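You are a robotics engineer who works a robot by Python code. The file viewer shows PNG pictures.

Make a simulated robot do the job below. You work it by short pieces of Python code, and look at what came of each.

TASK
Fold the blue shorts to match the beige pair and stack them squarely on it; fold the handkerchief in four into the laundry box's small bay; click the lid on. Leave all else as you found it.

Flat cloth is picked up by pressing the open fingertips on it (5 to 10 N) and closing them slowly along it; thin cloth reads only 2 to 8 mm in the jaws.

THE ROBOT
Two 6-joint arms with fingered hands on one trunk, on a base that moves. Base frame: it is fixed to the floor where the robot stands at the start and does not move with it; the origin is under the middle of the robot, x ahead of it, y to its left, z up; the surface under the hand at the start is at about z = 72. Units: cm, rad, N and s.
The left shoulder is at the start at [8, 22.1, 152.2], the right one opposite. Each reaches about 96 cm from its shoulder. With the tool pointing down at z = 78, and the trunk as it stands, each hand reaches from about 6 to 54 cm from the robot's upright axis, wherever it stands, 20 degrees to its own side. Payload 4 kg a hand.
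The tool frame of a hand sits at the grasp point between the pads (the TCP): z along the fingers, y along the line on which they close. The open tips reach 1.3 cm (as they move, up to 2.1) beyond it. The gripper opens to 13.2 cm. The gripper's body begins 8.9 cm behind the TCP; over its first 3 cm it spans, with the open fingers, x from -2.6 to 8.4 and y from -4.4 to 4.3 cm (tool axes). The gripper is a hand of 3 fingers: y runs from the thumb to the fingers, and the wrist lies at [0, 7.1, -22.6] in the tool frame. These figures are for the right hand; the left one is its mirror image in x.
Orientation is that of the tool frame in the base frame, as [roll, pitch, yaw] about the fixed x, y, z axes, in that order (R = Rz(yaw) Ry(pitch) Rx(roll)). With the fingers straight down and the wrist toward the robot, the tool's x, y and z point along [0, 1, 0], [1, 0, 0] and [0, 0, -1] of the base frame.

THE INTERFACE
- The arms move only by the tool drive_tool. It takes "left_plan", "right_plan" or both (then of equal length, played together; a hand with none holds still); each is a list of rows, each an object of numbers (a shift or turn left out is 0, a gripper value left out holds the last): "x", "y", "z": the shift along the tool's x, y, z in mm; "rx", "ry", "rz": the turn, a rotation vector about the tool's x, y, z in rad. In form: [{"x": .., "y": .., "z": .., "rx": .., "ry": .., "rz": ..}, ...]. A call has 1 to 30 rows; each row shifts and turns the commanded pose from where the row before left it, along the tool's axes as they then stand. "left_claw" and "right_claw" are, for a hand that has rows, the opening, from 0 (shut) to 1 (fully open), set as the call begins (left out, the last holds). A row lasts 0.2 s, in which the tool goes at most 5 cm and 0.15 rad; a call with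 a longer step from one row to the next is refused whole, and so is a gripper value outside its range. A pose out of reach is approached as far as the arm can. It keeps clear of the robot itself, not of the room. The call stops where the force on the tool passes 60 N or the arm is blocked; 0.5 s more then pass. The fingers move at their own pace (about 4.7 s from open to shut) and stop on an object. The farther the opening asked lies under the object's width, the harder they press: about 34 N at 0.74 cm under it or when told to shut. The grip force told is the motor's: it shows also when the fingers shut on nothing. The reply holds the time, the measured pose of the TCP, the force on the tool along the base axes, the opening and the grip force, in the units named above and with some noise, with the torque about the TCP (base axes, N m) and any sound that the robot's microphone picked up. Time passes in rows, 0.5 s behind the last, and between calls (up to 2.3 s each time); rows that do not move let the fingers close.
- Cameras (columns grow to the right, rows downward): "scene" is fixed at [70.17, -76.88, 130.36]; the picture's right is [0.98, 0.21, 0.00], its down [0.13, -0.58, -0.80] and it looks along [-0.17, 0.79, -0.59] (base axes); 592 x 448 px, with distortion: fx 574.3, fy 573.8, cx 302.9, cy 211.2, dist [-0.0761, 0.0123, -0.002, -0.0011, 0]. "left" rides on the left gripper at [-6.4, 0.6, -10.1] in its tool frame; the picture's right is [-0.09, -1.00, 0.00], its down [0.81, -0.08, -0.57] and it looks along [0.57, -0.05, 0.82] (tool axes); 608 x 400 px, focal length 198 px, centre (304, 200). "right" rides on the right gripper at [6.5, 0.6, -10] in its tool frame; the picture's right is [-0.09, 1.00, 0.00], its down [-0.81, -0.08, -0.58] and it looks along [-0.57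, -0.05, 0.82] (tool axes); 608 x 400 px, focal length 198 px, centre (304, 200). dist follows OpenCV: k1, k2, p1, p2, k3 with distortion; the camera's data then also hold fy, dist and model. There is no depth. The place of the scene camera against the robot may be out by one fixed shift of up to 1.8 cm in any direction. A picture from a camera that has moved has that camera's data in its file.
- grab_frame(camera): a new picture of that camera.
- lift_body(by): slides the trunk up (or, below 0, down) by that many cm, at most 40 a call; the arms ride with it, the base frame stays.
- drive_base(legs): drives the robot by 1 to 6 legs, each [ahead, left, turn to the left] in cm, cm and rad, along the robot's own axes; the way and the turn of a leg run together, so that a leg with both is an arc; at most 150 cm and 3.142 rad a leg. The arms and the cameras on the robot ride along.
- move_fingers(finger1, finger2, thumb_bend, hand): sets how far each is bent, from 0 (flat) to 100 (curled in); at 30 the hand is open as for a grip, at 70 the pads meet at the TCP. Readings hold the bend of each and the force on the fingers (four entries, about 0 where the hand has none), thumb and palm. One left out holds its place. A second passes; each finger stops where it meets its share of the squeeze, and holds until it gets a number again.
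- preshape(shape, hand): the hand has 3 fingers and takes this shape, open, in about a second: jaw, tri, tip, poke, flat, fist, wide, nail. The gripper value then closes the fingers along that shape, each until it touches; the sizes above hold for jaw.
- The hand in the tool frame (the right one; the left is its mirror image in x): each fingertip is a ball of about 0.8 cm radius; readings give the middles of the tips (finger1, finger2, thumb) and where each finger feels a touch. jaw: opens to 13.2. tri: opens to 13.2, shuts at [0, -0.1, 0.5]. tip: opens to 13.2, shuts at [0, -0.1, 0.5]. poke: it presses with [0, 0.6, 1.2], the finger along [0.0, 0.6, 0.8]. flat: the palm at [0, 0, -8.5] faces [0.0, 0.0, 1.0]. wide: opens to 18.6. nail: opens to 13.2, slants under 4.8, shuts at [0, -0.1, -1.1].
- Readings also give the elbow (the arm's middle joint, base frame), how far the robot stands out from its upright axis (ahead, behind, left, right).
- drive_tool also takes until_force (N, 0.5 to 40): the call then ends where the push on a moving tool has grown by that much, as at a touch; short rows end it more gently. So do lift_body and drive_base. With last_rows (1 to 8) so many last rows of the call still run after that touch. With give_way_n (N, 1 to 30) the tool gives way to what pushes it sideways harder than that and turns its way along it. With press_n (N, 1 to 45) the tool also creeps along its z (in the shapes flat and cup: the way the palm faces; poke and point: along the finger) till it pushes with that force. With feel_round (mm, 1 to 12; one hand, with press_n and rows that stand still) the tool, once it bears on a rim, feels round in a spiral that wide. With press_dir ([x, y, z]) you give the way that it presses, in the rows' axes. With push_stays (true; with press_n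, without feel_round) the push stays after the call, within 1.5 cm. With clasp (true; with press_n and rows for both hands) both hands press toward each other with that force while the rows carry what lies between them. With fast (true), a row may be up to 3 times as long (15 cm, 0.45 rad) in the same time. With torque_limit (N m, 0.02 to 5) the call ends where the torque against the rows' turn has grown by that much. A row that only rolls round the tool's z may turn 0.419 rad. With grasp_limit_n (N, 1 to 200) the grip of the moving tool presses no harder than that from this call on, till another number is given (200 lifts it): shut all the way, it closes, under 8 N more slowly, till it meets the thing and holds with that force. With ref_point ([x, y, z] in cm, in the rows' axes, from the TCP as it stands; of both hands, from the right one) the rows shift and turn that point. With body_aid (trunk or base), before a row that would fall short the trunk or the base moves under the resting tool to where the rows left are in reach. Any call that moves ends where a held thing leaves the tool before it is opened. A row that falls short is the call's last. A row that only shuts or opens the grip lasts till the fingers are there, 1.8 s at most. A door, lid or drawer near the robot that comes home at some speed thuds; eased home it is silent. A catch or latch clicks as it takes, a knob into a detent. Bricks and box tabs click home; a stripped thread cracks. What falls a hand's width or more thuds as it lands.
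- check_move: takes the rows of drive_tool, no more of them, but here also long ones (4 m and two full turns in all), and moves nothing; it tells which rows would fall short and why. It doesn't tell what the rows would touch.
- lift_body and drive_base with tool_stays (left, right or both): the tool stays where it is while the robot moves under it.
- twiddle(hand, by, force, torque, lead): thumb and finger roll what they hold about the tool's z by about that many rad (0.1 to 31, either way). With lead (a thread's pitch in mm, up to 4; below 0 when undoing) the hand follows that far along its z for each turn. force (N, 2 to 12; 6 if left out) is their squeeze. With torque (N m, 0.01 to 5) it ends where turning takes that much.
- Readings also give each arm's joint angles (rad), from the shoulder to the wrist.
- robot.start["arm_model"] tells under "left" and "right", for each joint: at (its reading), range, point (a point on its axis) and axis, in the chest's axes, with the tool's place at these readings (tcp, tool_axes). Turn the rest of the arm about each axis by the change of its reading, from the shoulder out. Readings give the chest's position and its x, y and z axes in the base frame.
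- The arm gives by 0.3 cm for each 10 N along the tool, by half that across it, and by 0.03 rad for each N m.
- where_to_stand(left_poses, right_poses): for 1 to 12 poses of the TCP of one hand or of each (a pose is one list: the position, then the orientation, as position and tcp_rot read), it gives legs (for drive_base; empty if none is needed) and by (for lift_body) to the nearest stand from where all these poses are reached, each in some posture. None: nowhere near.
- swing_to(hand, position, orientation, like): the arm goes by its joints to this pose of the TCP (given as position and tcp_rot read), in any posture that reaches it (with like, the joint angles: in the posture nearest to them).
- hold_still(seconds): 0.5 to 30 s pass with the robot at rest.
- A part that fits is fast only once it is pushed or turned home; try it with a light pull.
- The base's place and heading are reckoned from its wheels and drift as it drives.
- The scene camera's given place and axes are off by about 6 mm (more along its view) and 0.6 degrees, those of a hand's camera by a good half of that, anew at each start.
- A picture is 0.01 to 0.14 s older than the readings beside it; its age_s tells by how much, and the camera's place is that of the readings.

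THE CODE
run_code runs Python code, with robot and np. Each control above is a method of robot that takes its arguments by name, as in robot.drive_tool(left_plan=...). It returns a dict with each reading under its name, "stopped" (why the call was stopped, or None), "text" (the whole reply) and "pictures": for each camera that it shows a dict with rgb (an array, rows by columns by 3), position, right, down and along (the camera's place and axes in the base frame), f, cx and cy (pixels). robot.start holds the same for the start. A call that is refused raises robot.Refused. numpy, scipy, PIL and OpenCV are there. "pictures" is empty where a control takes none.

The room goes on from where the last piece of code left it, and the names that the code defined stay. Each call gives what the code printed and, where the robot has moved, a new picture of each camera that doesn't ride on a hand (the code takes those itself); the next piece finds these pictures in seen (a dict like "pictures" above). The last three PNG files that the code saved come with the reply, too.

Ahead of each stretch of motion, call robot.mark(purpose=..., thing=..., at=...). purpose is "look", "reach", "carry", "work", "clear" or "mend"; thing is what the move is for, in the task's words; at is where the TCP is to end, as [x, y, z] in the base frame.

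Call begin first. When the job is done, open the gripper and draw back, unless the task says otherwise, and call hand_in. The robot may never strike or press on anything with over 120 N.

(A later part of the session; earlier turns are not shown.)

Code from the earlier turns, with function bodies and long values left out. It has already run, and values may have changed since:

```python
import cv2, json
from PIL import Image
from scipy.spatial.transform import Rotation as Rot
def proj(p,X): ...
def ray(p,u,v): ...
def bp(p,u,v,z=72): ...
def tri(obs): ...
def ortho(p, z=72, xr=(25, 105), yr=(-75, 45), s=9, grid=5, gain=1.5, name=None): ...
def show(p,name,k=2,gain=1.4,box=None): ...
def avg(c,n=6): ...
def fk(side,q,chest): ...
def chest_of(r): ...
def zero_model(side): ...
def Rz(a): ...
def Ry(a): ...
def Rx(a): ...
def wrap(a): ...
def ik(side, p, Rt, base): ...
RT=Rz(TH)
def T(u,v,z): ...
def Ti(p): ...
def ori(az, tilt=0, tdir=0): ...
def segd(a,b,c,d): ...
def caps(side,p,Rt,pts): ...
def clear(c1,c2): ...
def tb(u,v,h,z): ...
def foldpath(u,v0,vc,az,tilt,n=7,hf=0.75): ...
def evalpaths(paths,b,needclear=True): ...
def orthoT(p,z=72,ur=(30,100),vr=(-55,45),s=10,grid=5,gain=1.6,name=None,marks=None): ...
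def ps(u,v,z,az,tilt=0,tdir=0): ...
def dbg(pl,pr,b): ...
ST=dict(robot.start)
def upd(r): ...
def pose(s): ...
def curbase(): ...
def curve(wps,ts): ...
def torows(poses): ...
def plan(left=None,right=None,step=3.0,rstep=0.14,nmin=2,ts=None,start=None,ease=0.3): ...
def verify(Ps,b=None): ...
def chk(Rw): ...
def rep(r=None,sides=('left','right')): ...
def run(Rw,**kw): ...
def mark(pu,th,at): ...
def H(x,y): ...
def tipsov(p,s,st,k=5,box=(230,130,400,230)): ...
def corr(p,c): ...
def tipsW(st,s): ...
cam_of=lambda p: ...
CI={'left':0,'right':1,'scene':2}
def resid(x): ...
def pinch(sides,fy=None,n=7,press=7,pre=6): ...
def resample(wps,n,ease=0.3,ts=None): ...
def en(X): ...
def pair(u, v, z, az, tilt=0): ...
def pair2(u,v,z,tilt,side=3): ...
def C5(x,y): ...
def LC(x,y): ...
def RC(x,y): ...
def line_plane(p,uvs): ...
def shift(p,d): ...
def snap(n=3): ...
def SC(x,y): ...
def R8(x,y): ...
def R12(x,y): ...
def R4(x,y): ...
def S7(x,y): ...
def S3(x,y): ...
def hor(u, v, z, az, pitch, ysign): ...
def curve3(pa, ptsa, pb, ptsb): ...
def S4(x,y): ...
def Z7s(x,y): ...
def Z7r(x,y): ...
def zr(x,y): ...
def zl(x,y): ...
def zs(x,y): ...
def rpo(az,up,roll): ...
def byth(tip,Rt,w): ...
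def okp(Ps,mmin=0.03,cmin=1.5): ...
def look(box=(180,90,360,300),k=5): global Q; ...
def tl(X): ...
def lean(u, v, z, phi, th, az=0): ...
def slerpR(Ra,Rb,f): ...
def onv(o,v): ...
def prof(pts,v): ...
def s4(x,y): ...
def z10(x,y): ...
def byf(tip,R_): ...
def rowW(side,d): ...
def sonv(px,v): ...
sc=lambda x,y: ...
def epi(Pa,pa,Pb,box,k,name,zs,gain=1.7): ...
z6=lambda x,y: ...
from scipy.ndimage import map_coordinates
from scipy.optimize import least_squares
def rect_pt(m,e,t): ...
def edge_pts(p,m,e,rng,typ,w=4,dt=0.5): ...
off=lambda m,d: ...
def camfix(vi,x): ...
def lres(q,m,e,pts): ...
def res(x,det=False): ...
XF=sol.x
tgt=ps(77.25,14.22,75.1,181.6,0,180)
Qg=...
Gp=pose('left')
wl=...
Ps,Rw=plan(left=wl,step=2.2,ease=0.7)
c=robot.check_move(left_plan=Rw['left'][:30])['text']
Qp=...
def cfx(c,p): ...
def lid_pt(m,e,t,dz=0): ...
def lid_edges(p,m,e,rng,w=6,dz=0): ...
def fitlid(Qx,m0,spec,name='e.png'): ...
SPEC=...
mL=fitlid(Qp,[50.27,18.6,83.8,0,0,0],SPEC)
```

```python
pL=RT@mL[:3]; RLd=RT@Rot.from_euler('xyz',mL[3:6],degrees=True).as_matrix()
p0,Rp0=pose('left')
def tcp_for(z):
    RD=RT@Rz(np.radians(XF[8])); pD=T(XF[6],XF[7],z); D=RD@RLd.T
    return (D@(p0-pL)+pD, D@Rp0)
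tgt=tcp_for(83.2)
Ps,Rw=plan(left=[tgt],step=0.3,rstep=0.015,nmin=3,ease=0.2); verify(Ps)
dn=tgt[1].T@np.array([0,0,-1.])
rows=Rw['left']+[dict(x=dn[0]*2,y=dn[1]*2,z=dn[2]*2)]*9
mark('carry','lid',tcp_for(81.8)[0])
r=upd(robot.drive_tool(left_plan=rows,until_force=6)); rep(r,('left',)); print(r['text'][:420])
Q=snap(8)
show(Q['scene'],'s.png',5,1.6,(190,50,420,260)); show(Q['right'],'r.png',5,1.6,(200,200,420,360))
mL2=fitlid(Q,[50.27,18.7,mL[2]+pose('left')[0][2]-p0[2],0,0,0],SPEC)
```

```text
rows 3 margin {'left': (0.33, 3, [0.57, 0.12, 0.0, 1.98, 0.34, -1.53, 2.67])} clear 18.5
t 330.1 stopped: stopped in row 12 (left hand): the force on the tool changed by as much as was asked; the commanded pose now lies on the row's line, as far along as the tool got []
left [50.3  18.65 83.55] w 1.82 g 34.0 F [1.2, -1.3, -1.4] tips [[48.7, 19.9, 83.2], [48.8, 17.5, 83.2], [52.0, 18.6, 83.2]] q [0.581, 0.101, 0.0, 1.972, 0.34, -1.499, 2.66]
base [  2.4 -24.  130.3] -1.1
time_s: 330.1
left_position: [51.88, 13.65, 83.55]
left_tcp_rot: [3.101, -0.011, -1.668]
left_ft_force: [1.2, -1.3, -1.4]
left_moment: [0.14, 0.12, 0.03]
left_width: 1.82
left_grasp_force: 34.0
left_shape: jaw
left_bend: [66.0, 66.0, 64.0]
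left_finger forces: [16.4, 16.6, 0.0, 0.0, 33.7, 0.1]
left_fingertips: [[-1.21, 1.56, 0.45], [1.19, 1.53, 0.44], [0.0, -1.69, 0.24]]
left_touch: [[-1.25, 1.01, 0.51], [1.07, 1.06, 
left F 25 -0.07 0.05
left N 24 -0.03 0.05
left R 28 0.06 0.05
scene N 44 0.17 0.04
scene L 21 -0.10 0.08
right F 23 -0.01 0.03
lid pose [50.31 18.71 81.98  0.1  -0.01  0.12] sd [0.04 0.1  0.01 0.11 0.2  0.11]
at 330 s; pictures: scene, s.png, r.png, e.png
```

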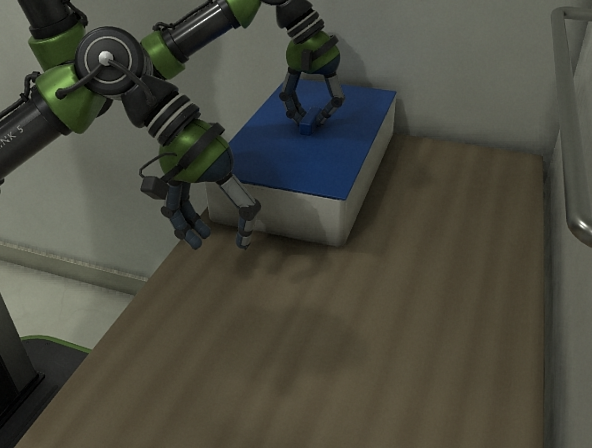

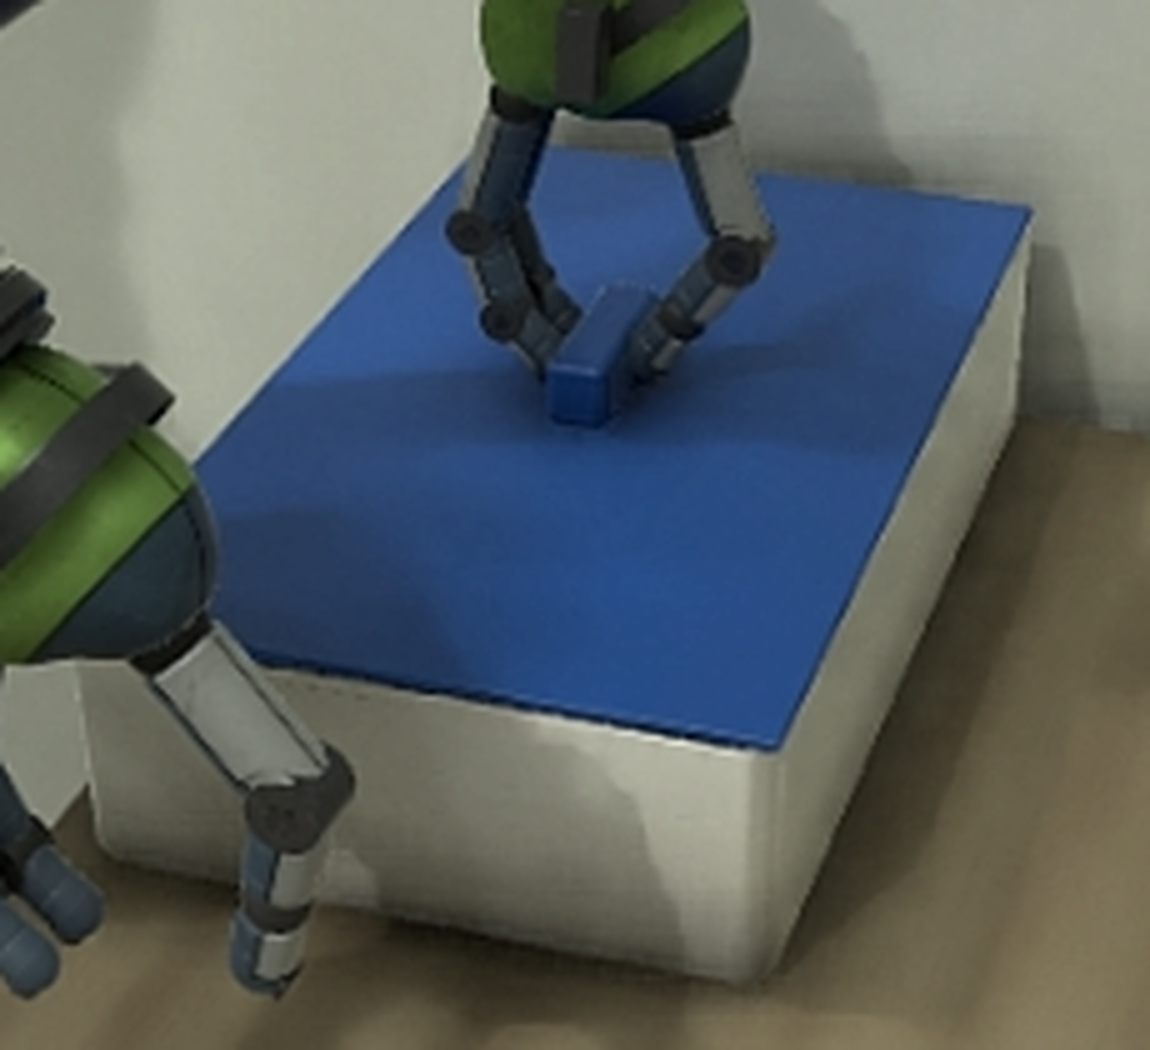

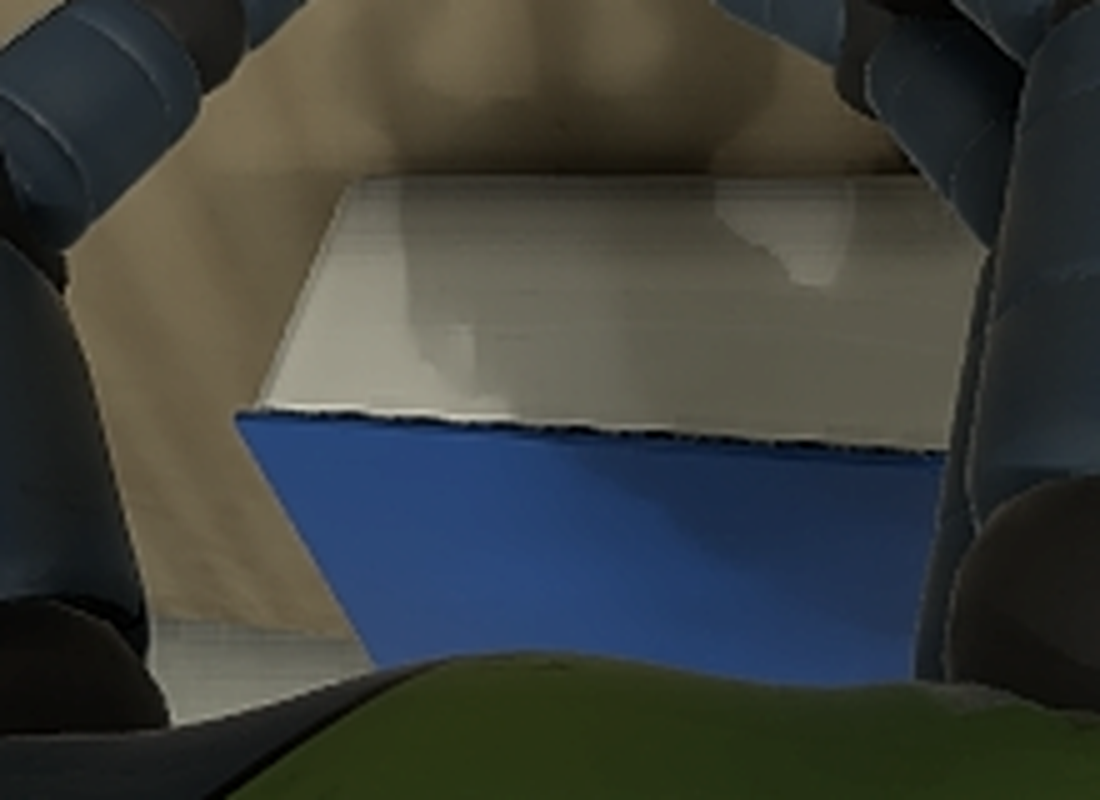

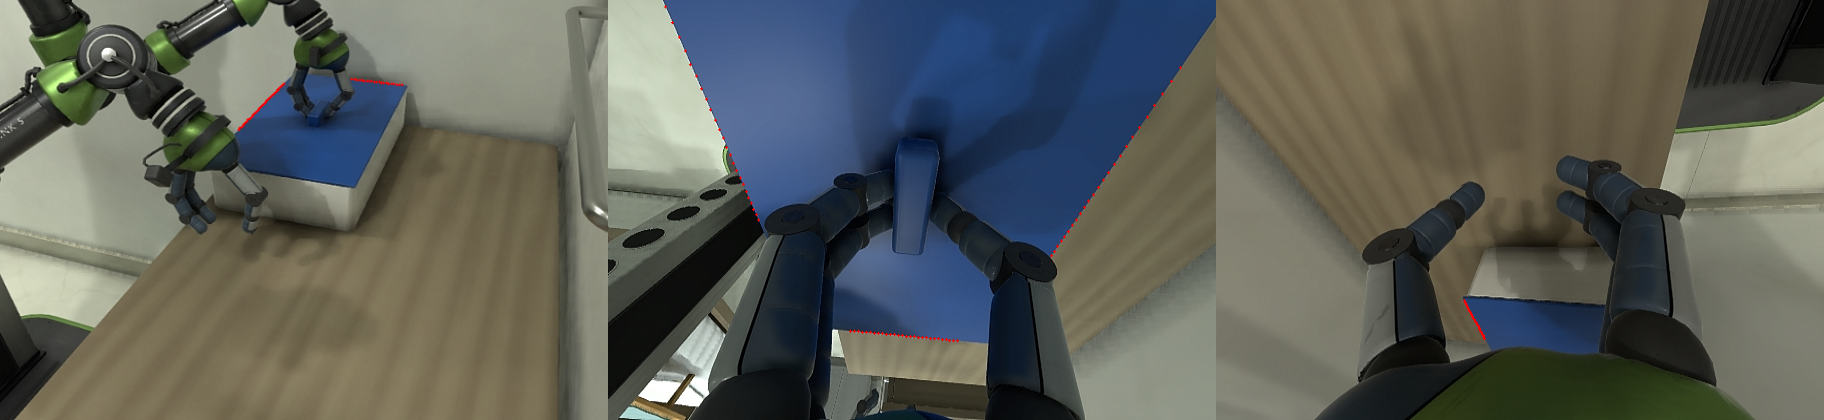

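```python
mark('work','lid',T(50.3,18.65,83.1))
r=upd(robot.drive_tool(left_plan=[{}]*8,press_n=30)); rep(r,('left',)); 
print('\n'.join(l for l in r['text'].split('\n') if not l.startswith('right_') and 'chest' not in l))
Q=snap(8)
show(Q['scene'],'s.png',5,1.6,(190,50,420,260)); show(Q['right'],'r.png',5,1.6,(200,200,420,360))
mL3=fitlid(Q,mL2,SPEC)
```

```text
t 332.0 stopped: None [('heard', 'snap')]
left [50.39 18.61 83.24] w 2.08 g 33.7 F [1.2, -0.4, 26.1] tips [[48.9, 19.8, 82.9], [48.9, 17.4, 82.8], [52.1, 18.6, 83.0]] q [0.579, 0.098, 0.0, 1.958, 0.34, -1.477, 2.651]
base [  2.2 -24.3 130.3] -1.1
time_s: 332.0
left_position: [51.97, 13.6, 83.24]
left_tcp_rot: [3.112, -0.003, -1.668]
left_ft_force: [1.2, -0.4, 26.1]
left_mean force: [0.76, 0.36, 20.51]
left_moment: [0.06, 0.2, 0.02]
left_width: 2.08
left_grasp_force: 33.7
left_shape: jaw
left_bend: [66.0, 66.0, 63.0]
left_finger forces: [18.5, 21.0, 0.0, 0.0, 40.0, 0.0]
left_fingertips: [[-1.19, 1.46, 0.38], [1.19, 1.53, 0.44], [0.04, -1.73, 0.23]]
left_touch: [[-1.2, 1.13, 0.4], [1.09, 1.14, 0.3], [-0.03, -1.08, 0.23]]
left_joint angles: [0.579, 0.098, 0.0, 1.958, 0.34, -1.477, 2.651]
left_elbow: [17.0, 0.1, 93.3]
left joints allow a turn about the tool's z of: [1.047, -0.349]
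trunk travel left (down, up): [-55.6, 28.4]
robot x, y, heading: [-0.21, -24.14, -0.12]
stands out: [54.0, 29.0, 53.0, 32.0]
heard: snap
left F 25 -0.05 0.02
left N 24 0.04 0.10
left R 28 0.07 0.05
scene N 44 0.11 0.04
scene L 21 -0.10 0.06
right F 23 -0.03 0.04
lid pose [50.33 18.63 81.85  0.14 -0.02  0.11] sd [0.04 0.1  0.01 0.1  0.2  0.1 ]
at 332 s; pictures: scene, s.png, r.png, e.png
```

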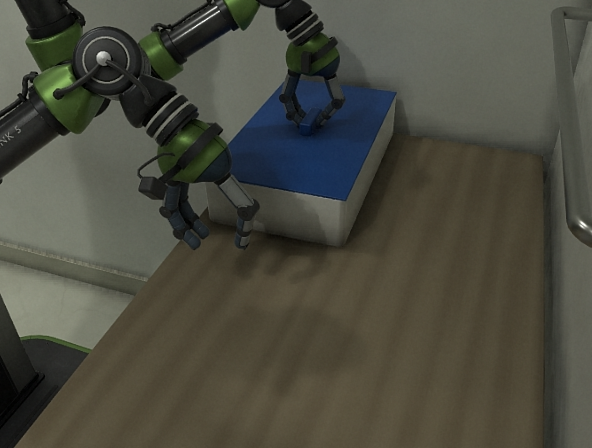

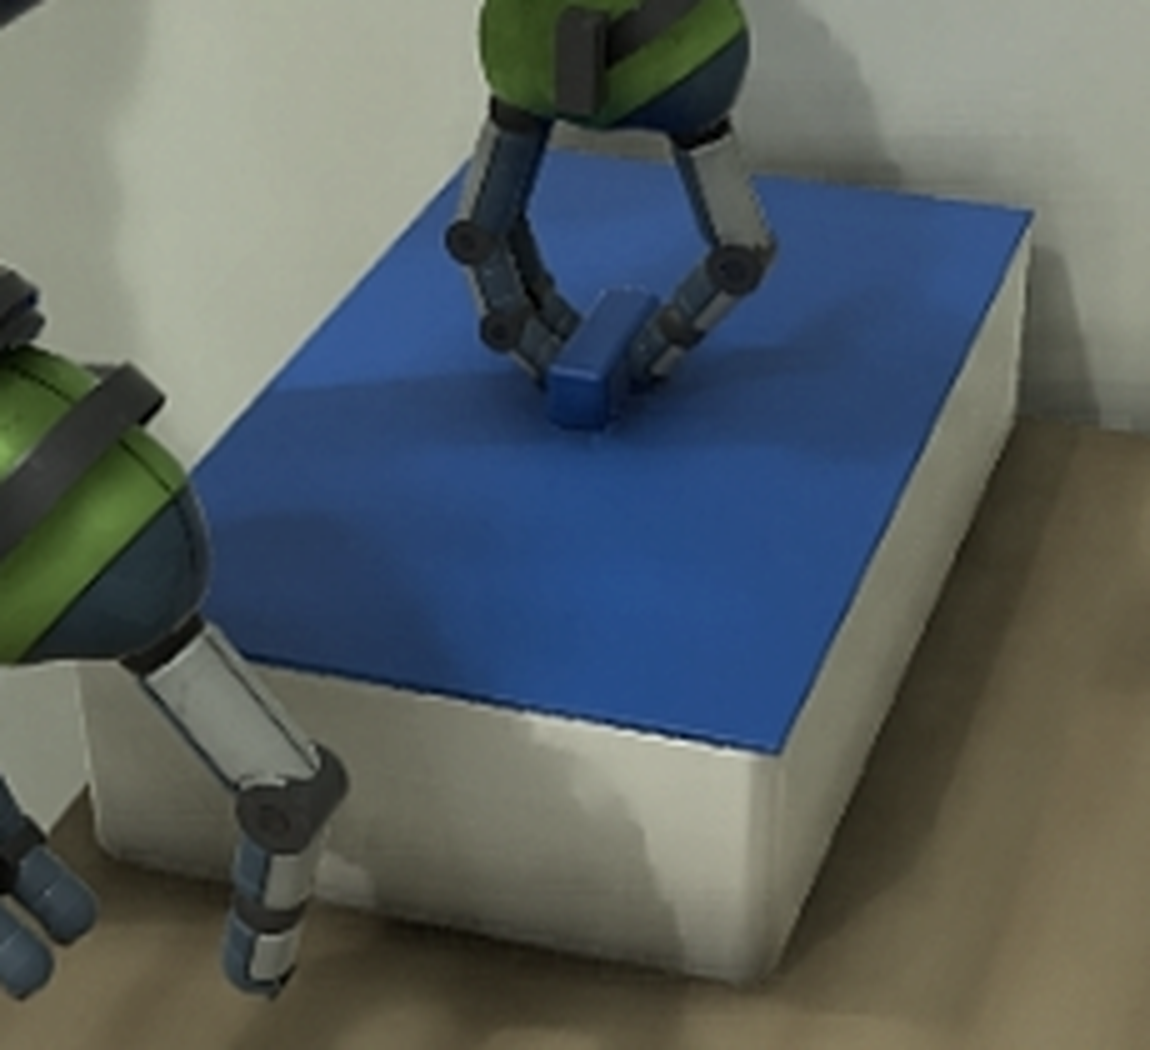

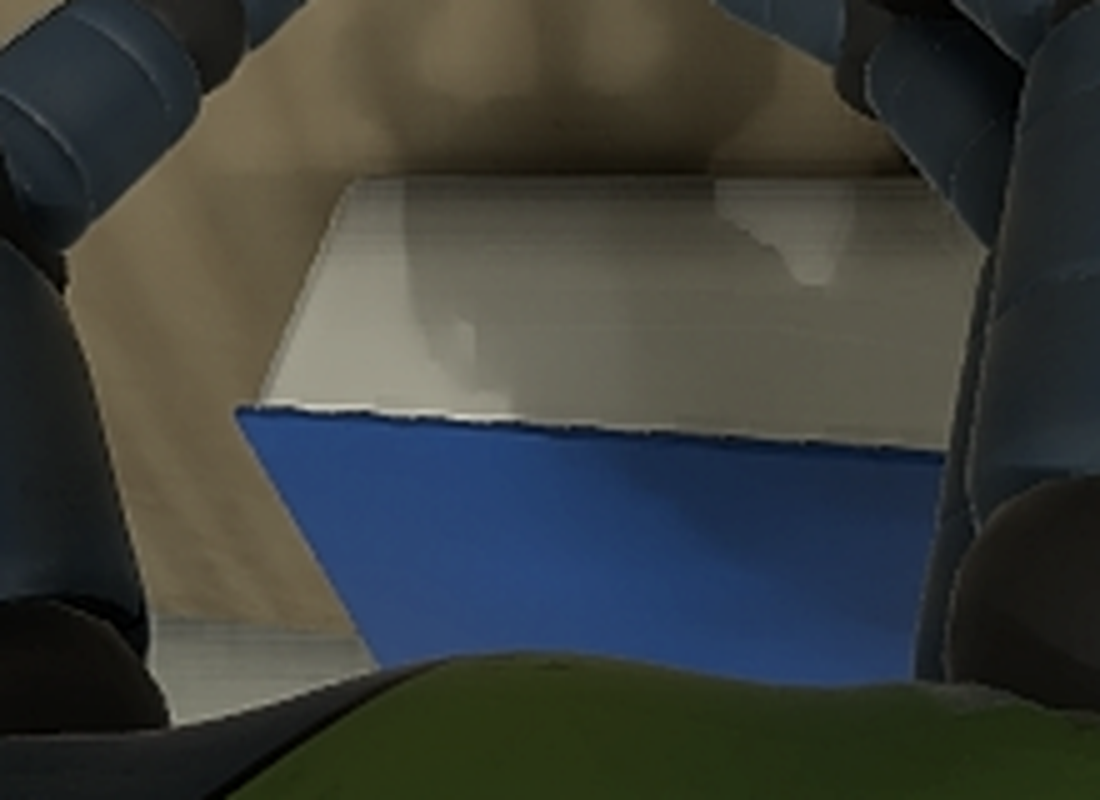

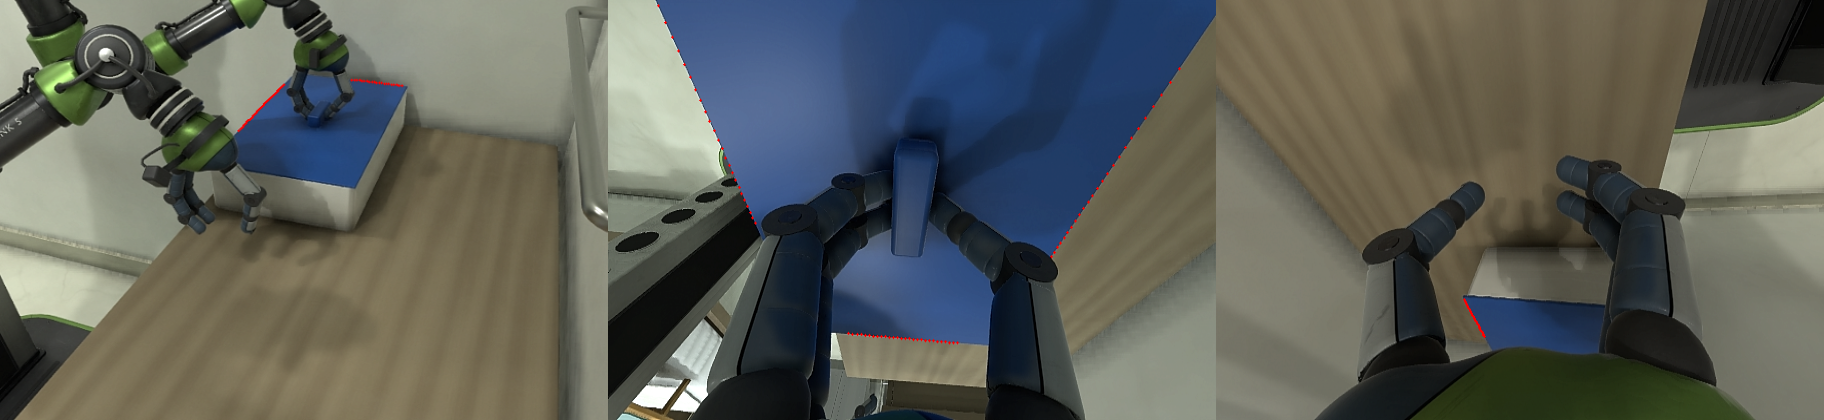

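```python
mark('work','lid',T(50.3,18.65,83.5))
r=upd(robot.drive_tool(left_plan=[rowW('left',(0,0,0.2))]*3+[{}]*2)); rep(r,('left',)); print(r['left_mean force'])
Fz=r['left_mean force'][2]
for i in range(2):
    if Fz>-5.0:
        d=min(0.6,(Fz+6.2)*0.034)
        r=upd(robot.drive_tool(left_plan=[rowW('left',(0,0,d/3))]*3+[{}]*2)); rep(r,('left',)); Fz=r['left_mean force'][2]; print('up',round(d,2),Fz)
Q=snap(8)
show(Q['scene'],'s.png',5,1.6,(190,50,420,260)); show(Q['right'],'r.png',5,1.6,(200,200,420,360))
mL4=fitlid(Q,mL3,SPEC)
```

```text
t 333.1 stopped: None []
left [50.38 18.61 83.29] w 2.05 g 34.4 F [2.6, 0.1, 13.1] tips [[48.9, 19.8, 83.0], [48.8, 17.4, 82.9], [52.1, 18.6, 83.0]] q [0.579, 0.099, 0.0, 1.963, 0.34, -1.484, 2.655]
base [  2.3 -24.1 130.3] -1.1
[2.13, -0.12, 14.07]
t 334.2 stopped: None []
left [50.35 18.61 83.34] w 2.05 g 33.9 F [3.9, -0.8, 2.6] tips [[48.9, 19.8, 83.0], [48.8, 17.4, 83.0], [52.1, 18.6, 83.0]] q [0.581, 0.098, 0.0, 1.969, 0.342, -1.491, 2.656]
base [  2.5 -24.1 130.3] -1.1
up 0.6 3.11
t 335.5 stopped: None []
left [50.21 18.62 83.37] w 2.02 g 34.3 F [1.4, -0.2, -3.0] tips [[48.6, 19.8, 83.0], [48.7, 17.4, 83.0], [51.9, 18.6, 83.1]] q [0.581, 0.098, 0.0, 1.97, 0.34, -1.496, 2.656]
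base [  2.5 -24.  130.3] -1.1
up 0.32 -3.08
left F 25 -0.04 0.02
left N 24 -0.00 0.12
left R 28 0.07 0.06
scene N 44 0.16 0.05
scene L 21 -0.10 0.04
right F 23 -0.04 0.05
lid pose [50.14 18.64 81.85  0.15  0.02  0.03] sd [0.04 0.1  0.01 0.11 0.2  0.11]
at 336 s; pictures: scene, s.png, r.png, e.png
```

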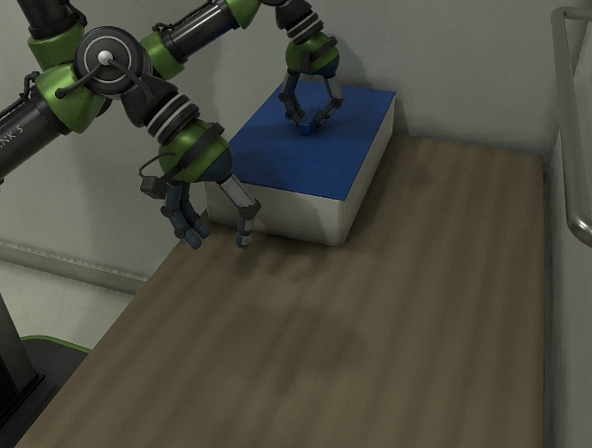

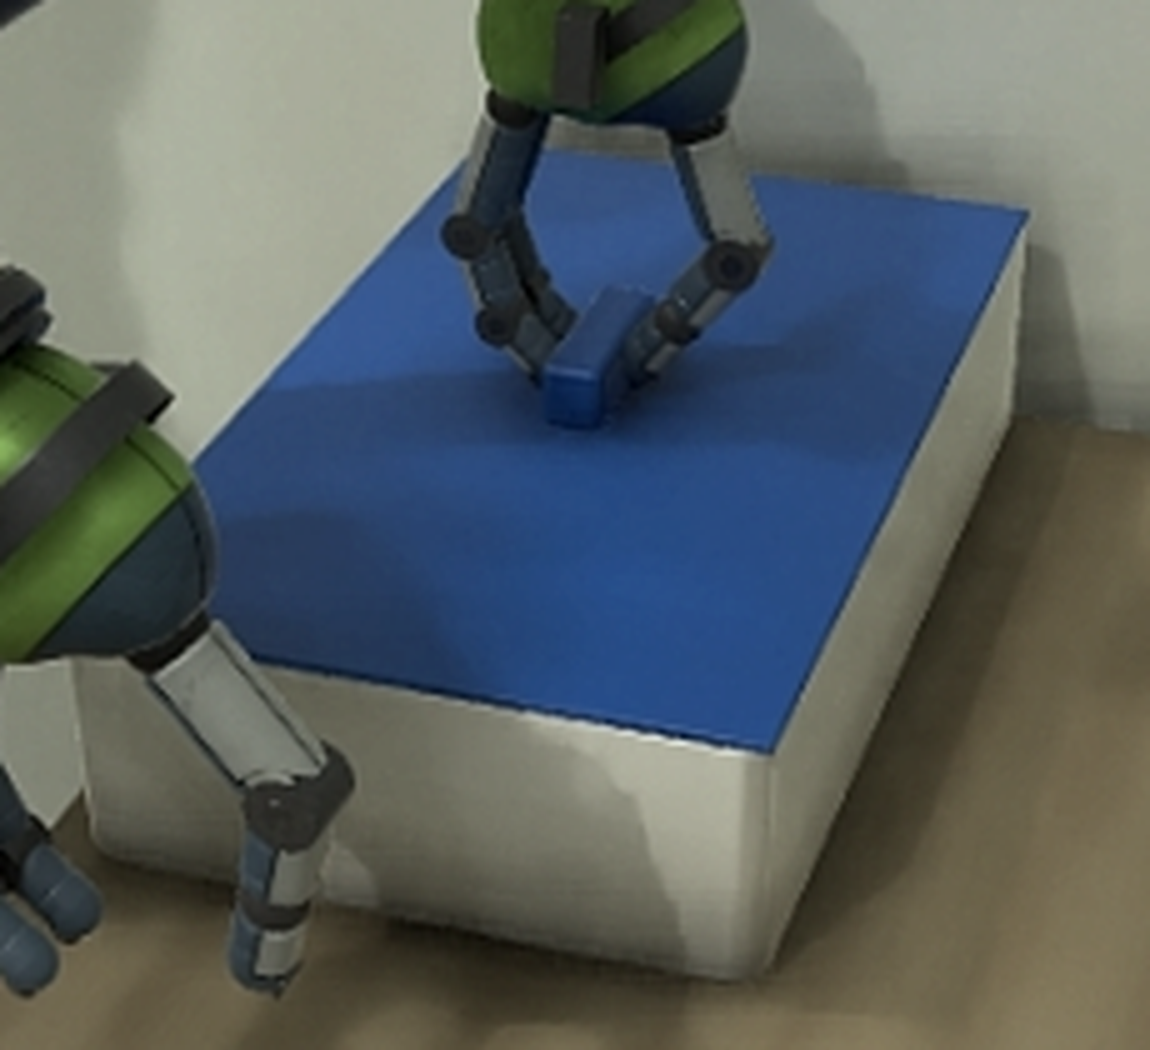

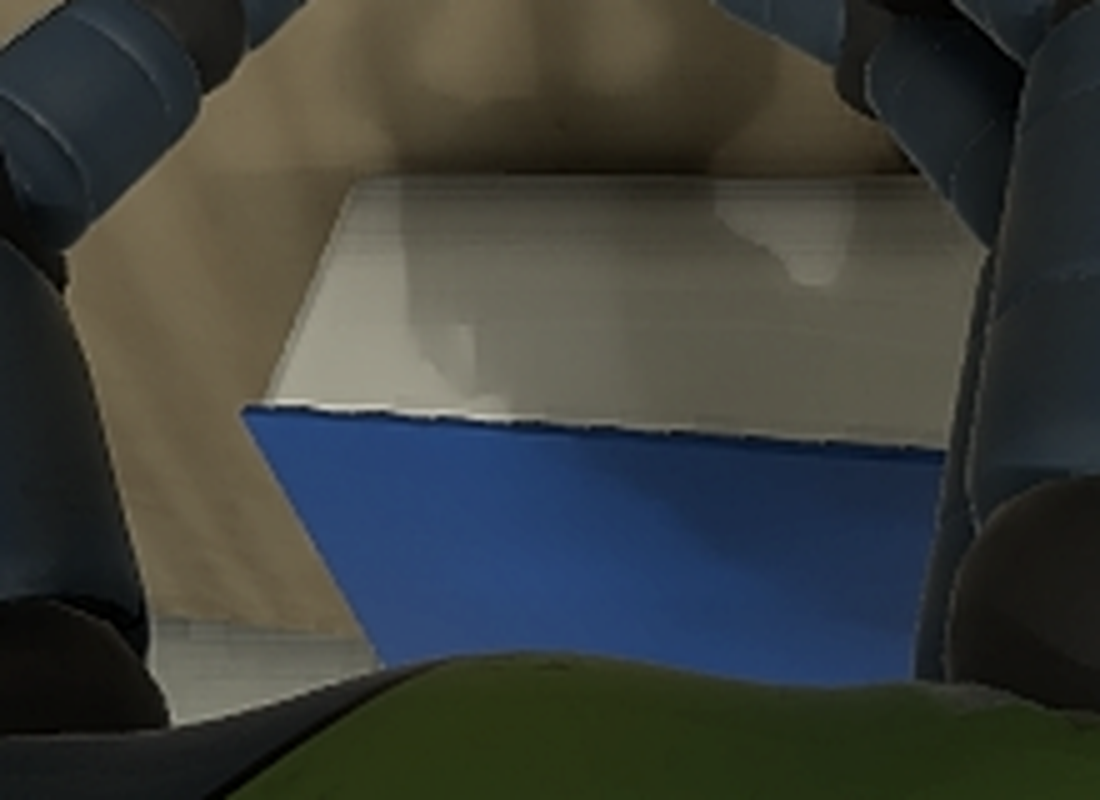

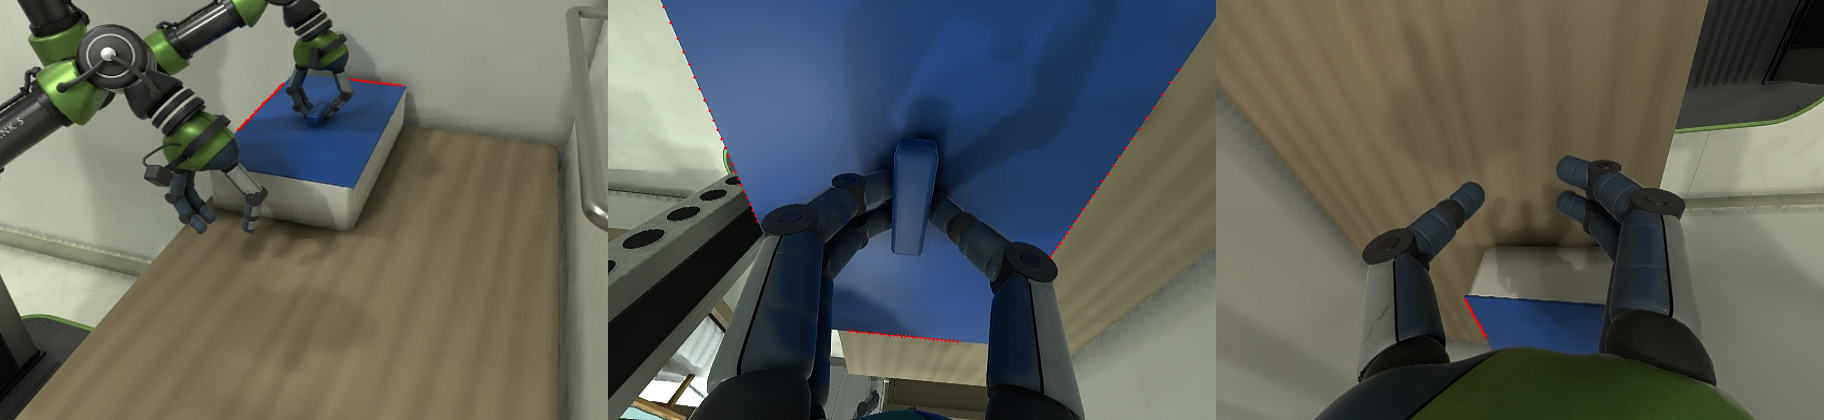

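```python
r=upd(robot.drive_tool(left_plan=[rowW('left',(0,0,0.11))]*2+[{}]*2)); rep(r,('left',)); print(r['left_mean force'])
Q=snap(8)
show(Q['scene'],'s.png',5,1.6,(190,50,420,260)); show(Q['right'],'r.png',5,1.6,(200,200,420,360))
mL5=fitlid(Q,mL4,SPEC)
```

```text
t 336.4 stopped: None []
left [50.25 18.58 83.4 ] w 2.02 g 34.4 F [0.2, 0.1, -8.7] tips [[48.6, 19.8, 83.0], [48.7, 17.4, 83.0], [52.0, 18.5, 83.1]] q [0.579, 0.099, 0.0, 1.972, 0.339, -1.499, 2.66]
base [  2.5 -24.  130.3] -1.1
[0.04, 0.16, -8.13]
left F 25 -0.04 0.02
left N 24 0.00 0.12
left R 28 0.05 0.07
scene N 44 0.10 0.04
scene L 21 -0.09 0.09
right F 23 -0.03 0.05
lid pose [50.16 18.63 81.85  0.12 -0.03  0.05] sd [0.04 0.1  0.01 0.1  0.2  0.1 ]
at 336 s; pictures: scene, s.png, r.png, e.png
```

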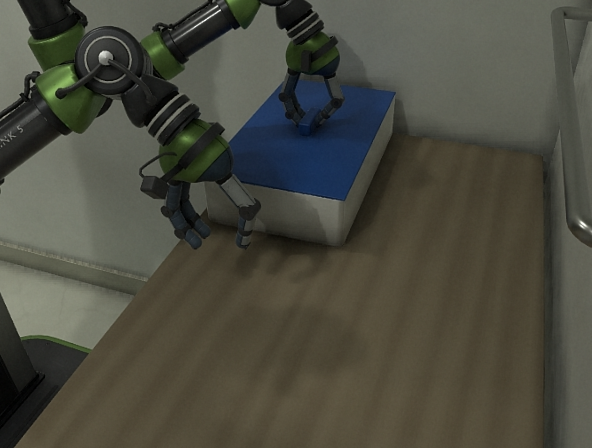

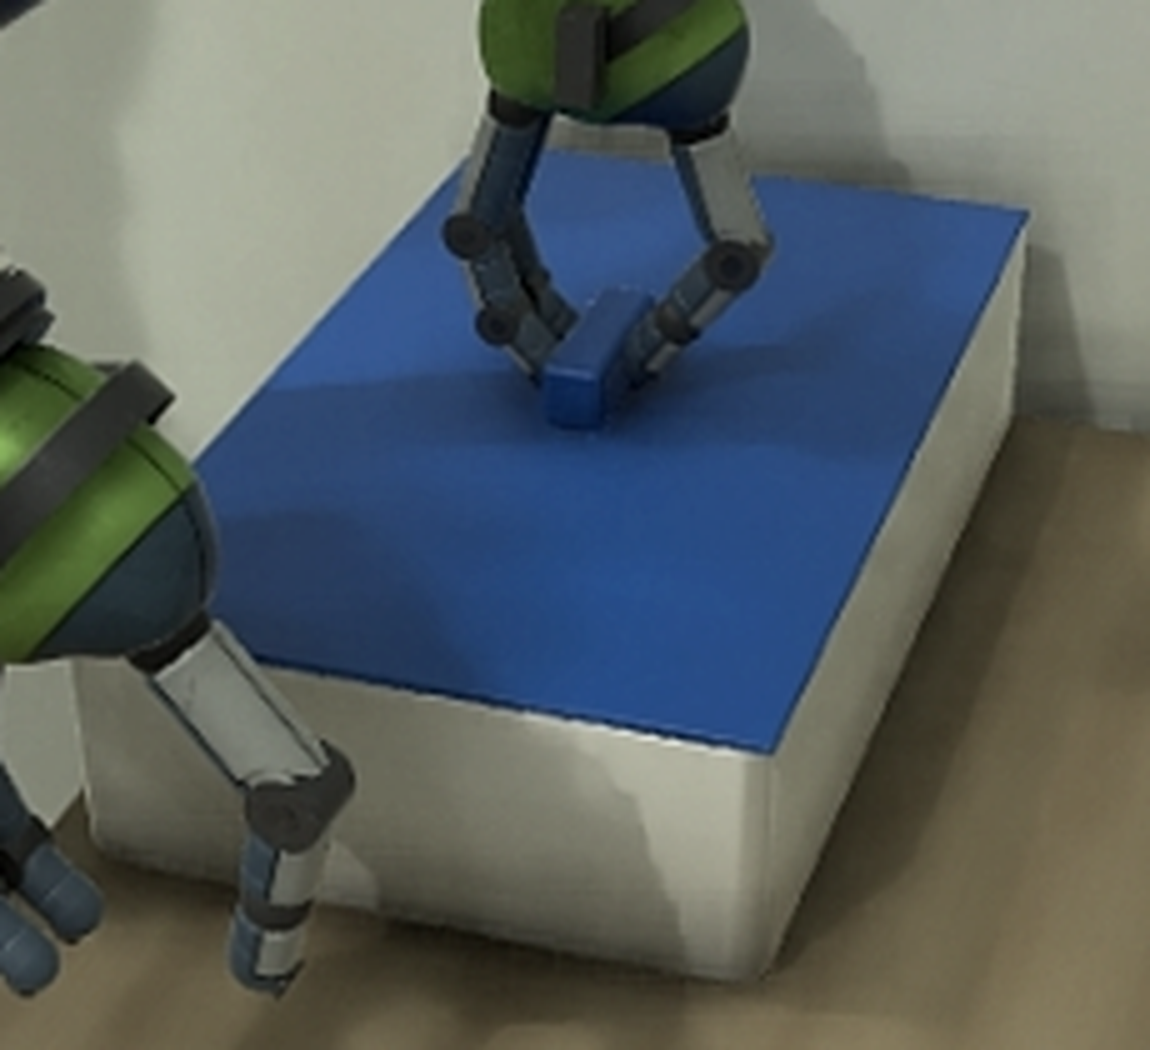

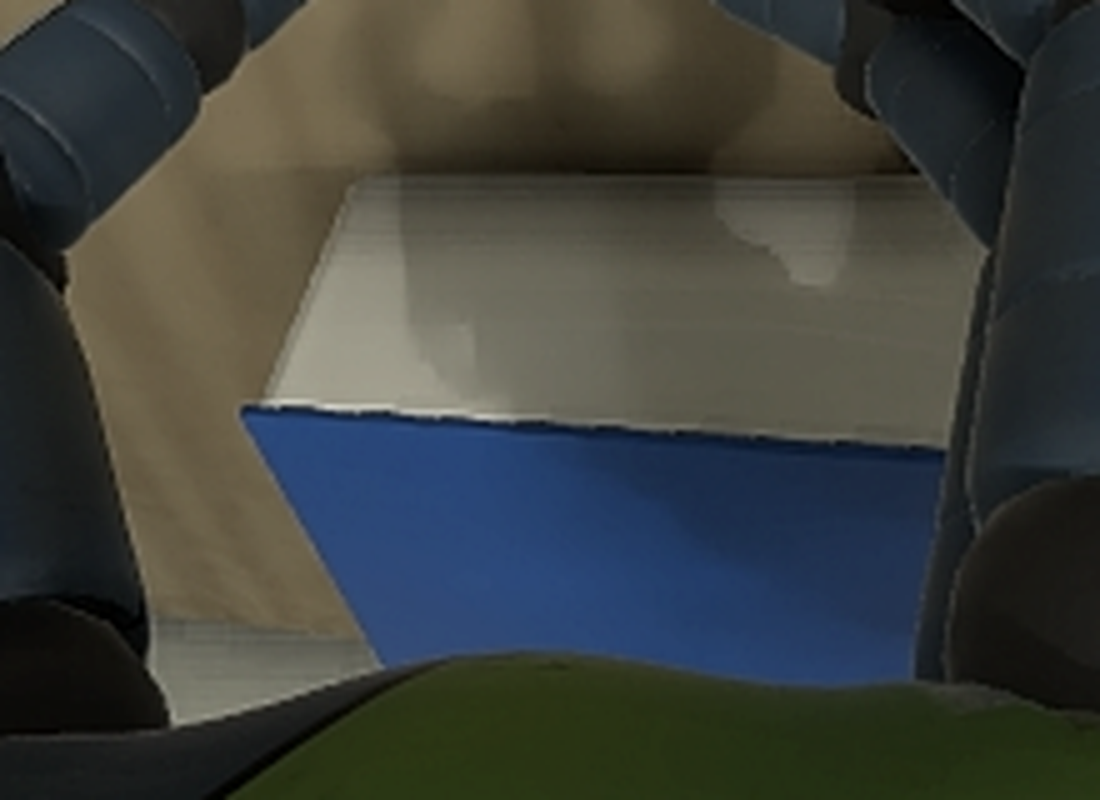

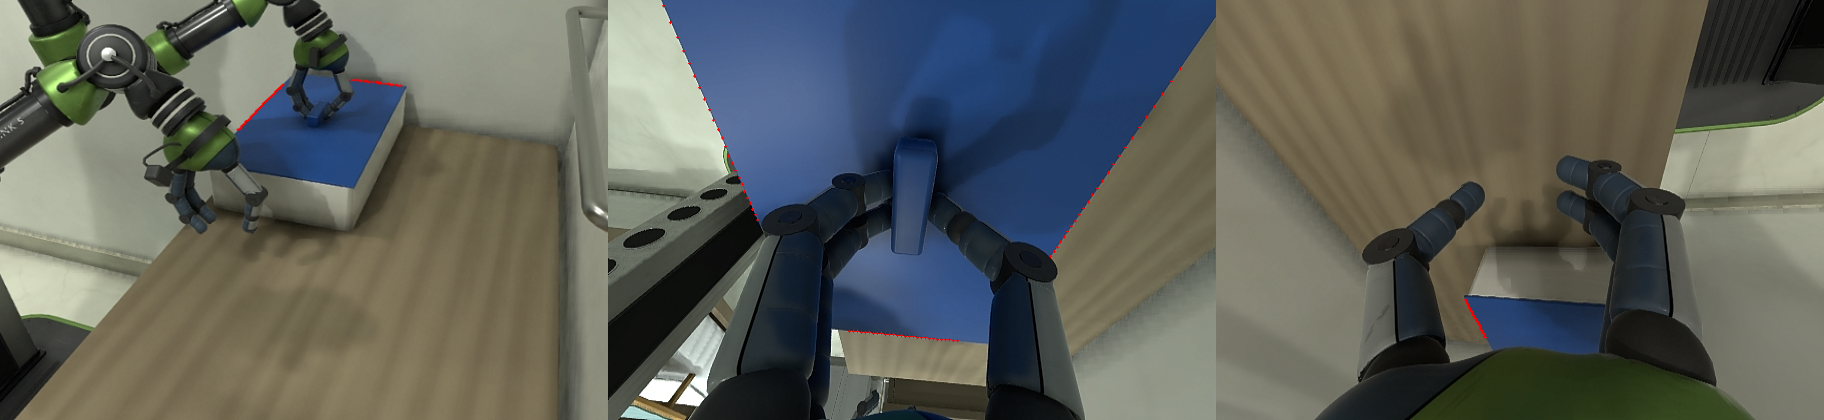

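```python
mark('clear','lid',T(50.2,18.6,103.3))
r=upd(robot.drive_tool(left_plan=[rowW('left',(0,0,-0.15)),{},{}],left_claw=0.45)); rep(r,('left',))
if ST['left_width']>3 and ST['left_grasp_force']<3:
    r=upd(robot.lift_body(by=20)); rep(r)
Q=snap(8)
show(Q['scene'],'s.png',2,1.5); show(Q['left'],'l.png',2,1.5)
mL6=fitlid(Q,mL5,[('left','F',(-6,8)),('left','N',(-4,8)),('scene','N',(-19,19)),('scene','L',(-11,11)),('right','F',(-19.3,10))])
```

```text
t 337.6 stopped: None []
left [50.24 18.61 83.54] w 5.67 g 0.1 F [1.0, 0.2, -0.1] tips [[46.6, 19.8, 83.2], [46.5, 17.4, 83.2], [53.9, 18.5, 83.0]] q [0.581, 0.099, 0.0, 1.974, 0.34, -1.497, 2.658]
base [  2.4 -24.  130.3] -1.1
t 340.6 stopped: None []
left [ 50.23  18.6  103.47] w 5.9 g 0.1 F [0.4, -0.4, -1.2] tips [[46.5, 19.7, 103.1], [46.4, 17.4, 103.1], [54.0, 18.5, 102.9]] q [0.581, 0.098, 0.0, 1.974, 0.34, -1.497, 2.658]
right [ 50.51 -18.61 104.91] w 4.7 g 0.1 F [0.6, 0.7, 0.2] tips [[47.4, -19.5, 103.9], [47.6, -17.1, 103.9], [53.7, -18.8, 105.1]] q [-0.775, 0.134, 0.0, 1.916, -0.597, -1.4, -2.41]
base [  2.5 -24.  150.2] -1.1
left F 28 -0.04 0.12
left N 24 -0.16 0.08
scene N 76 0.14 0.03
scene L 44 -0.01 0.14
right F 59 0.18 0.06
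lid pose [50.15 18.86 81.86 -0.19 -0.23  0.37] sd [0.03 0.18 0.03 0.17 0.24 0.11]
at 341 s; pictures: scene, s.png, l.png, e.png
```

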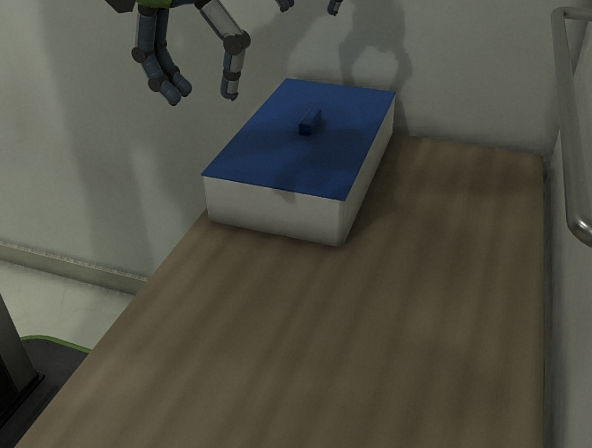

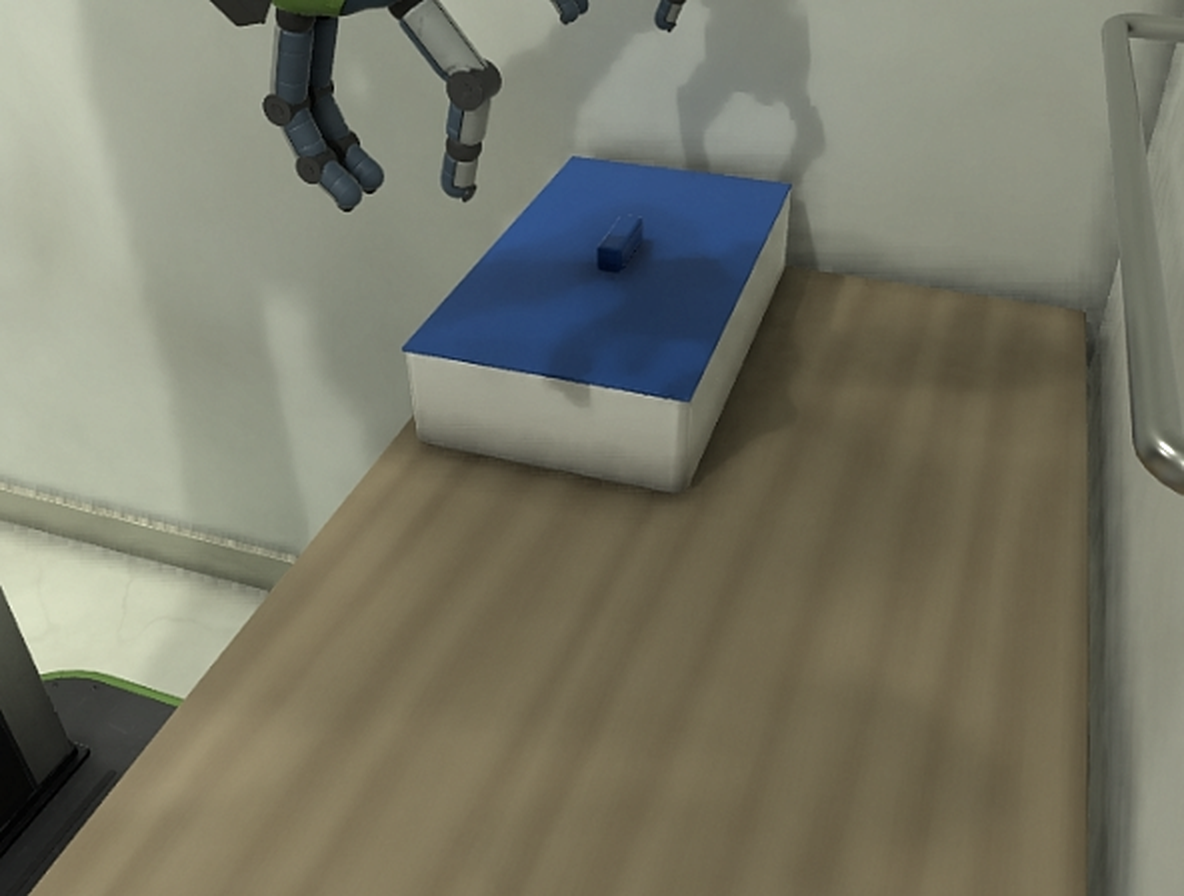

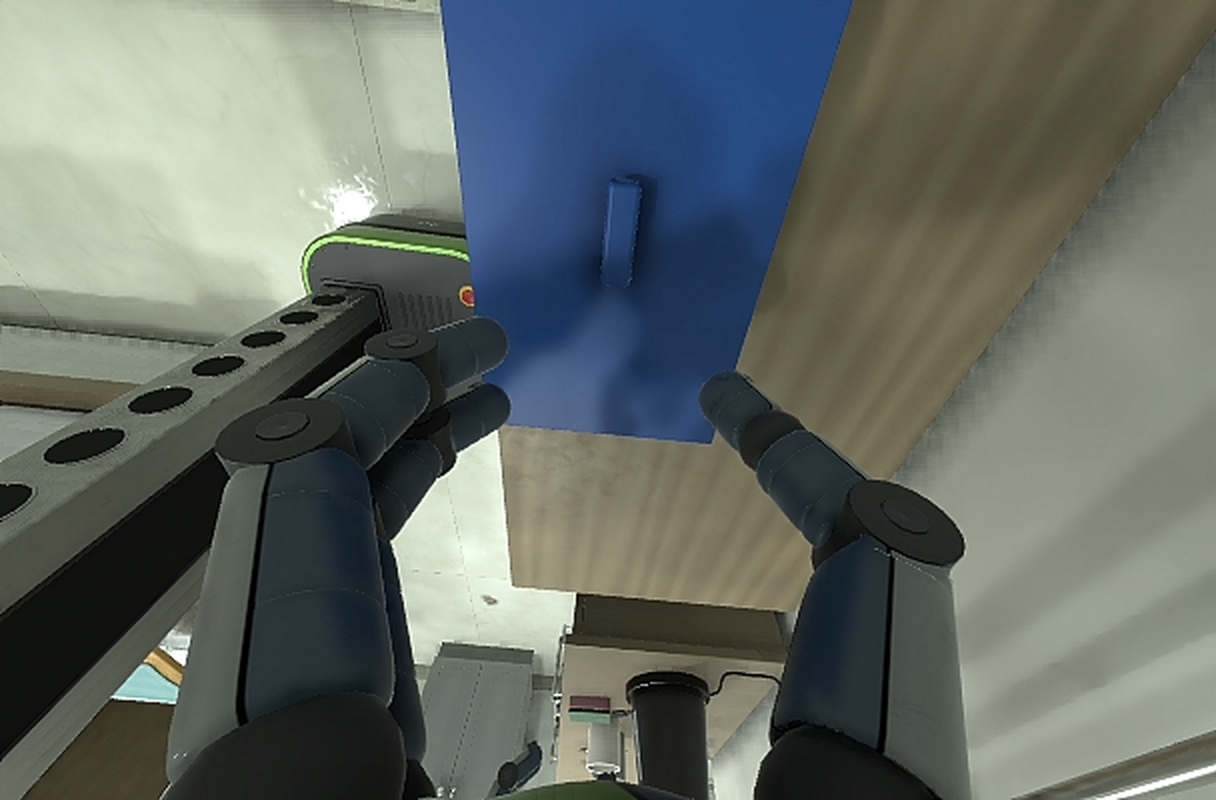

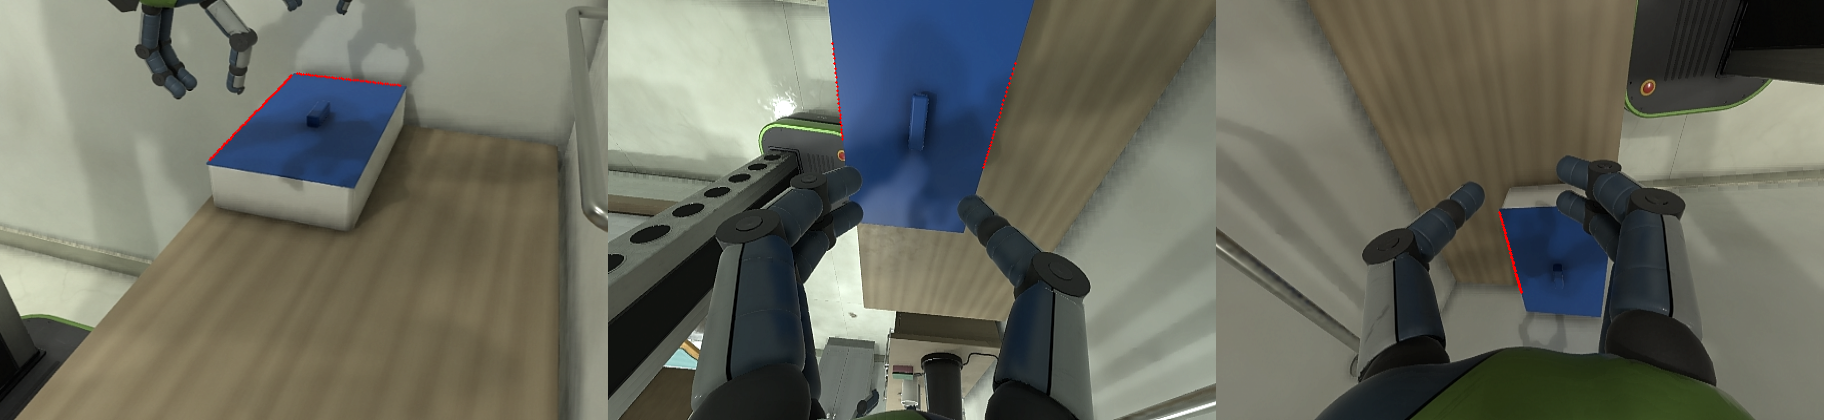

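Request:
hand_in()

```text
Handed in.
```

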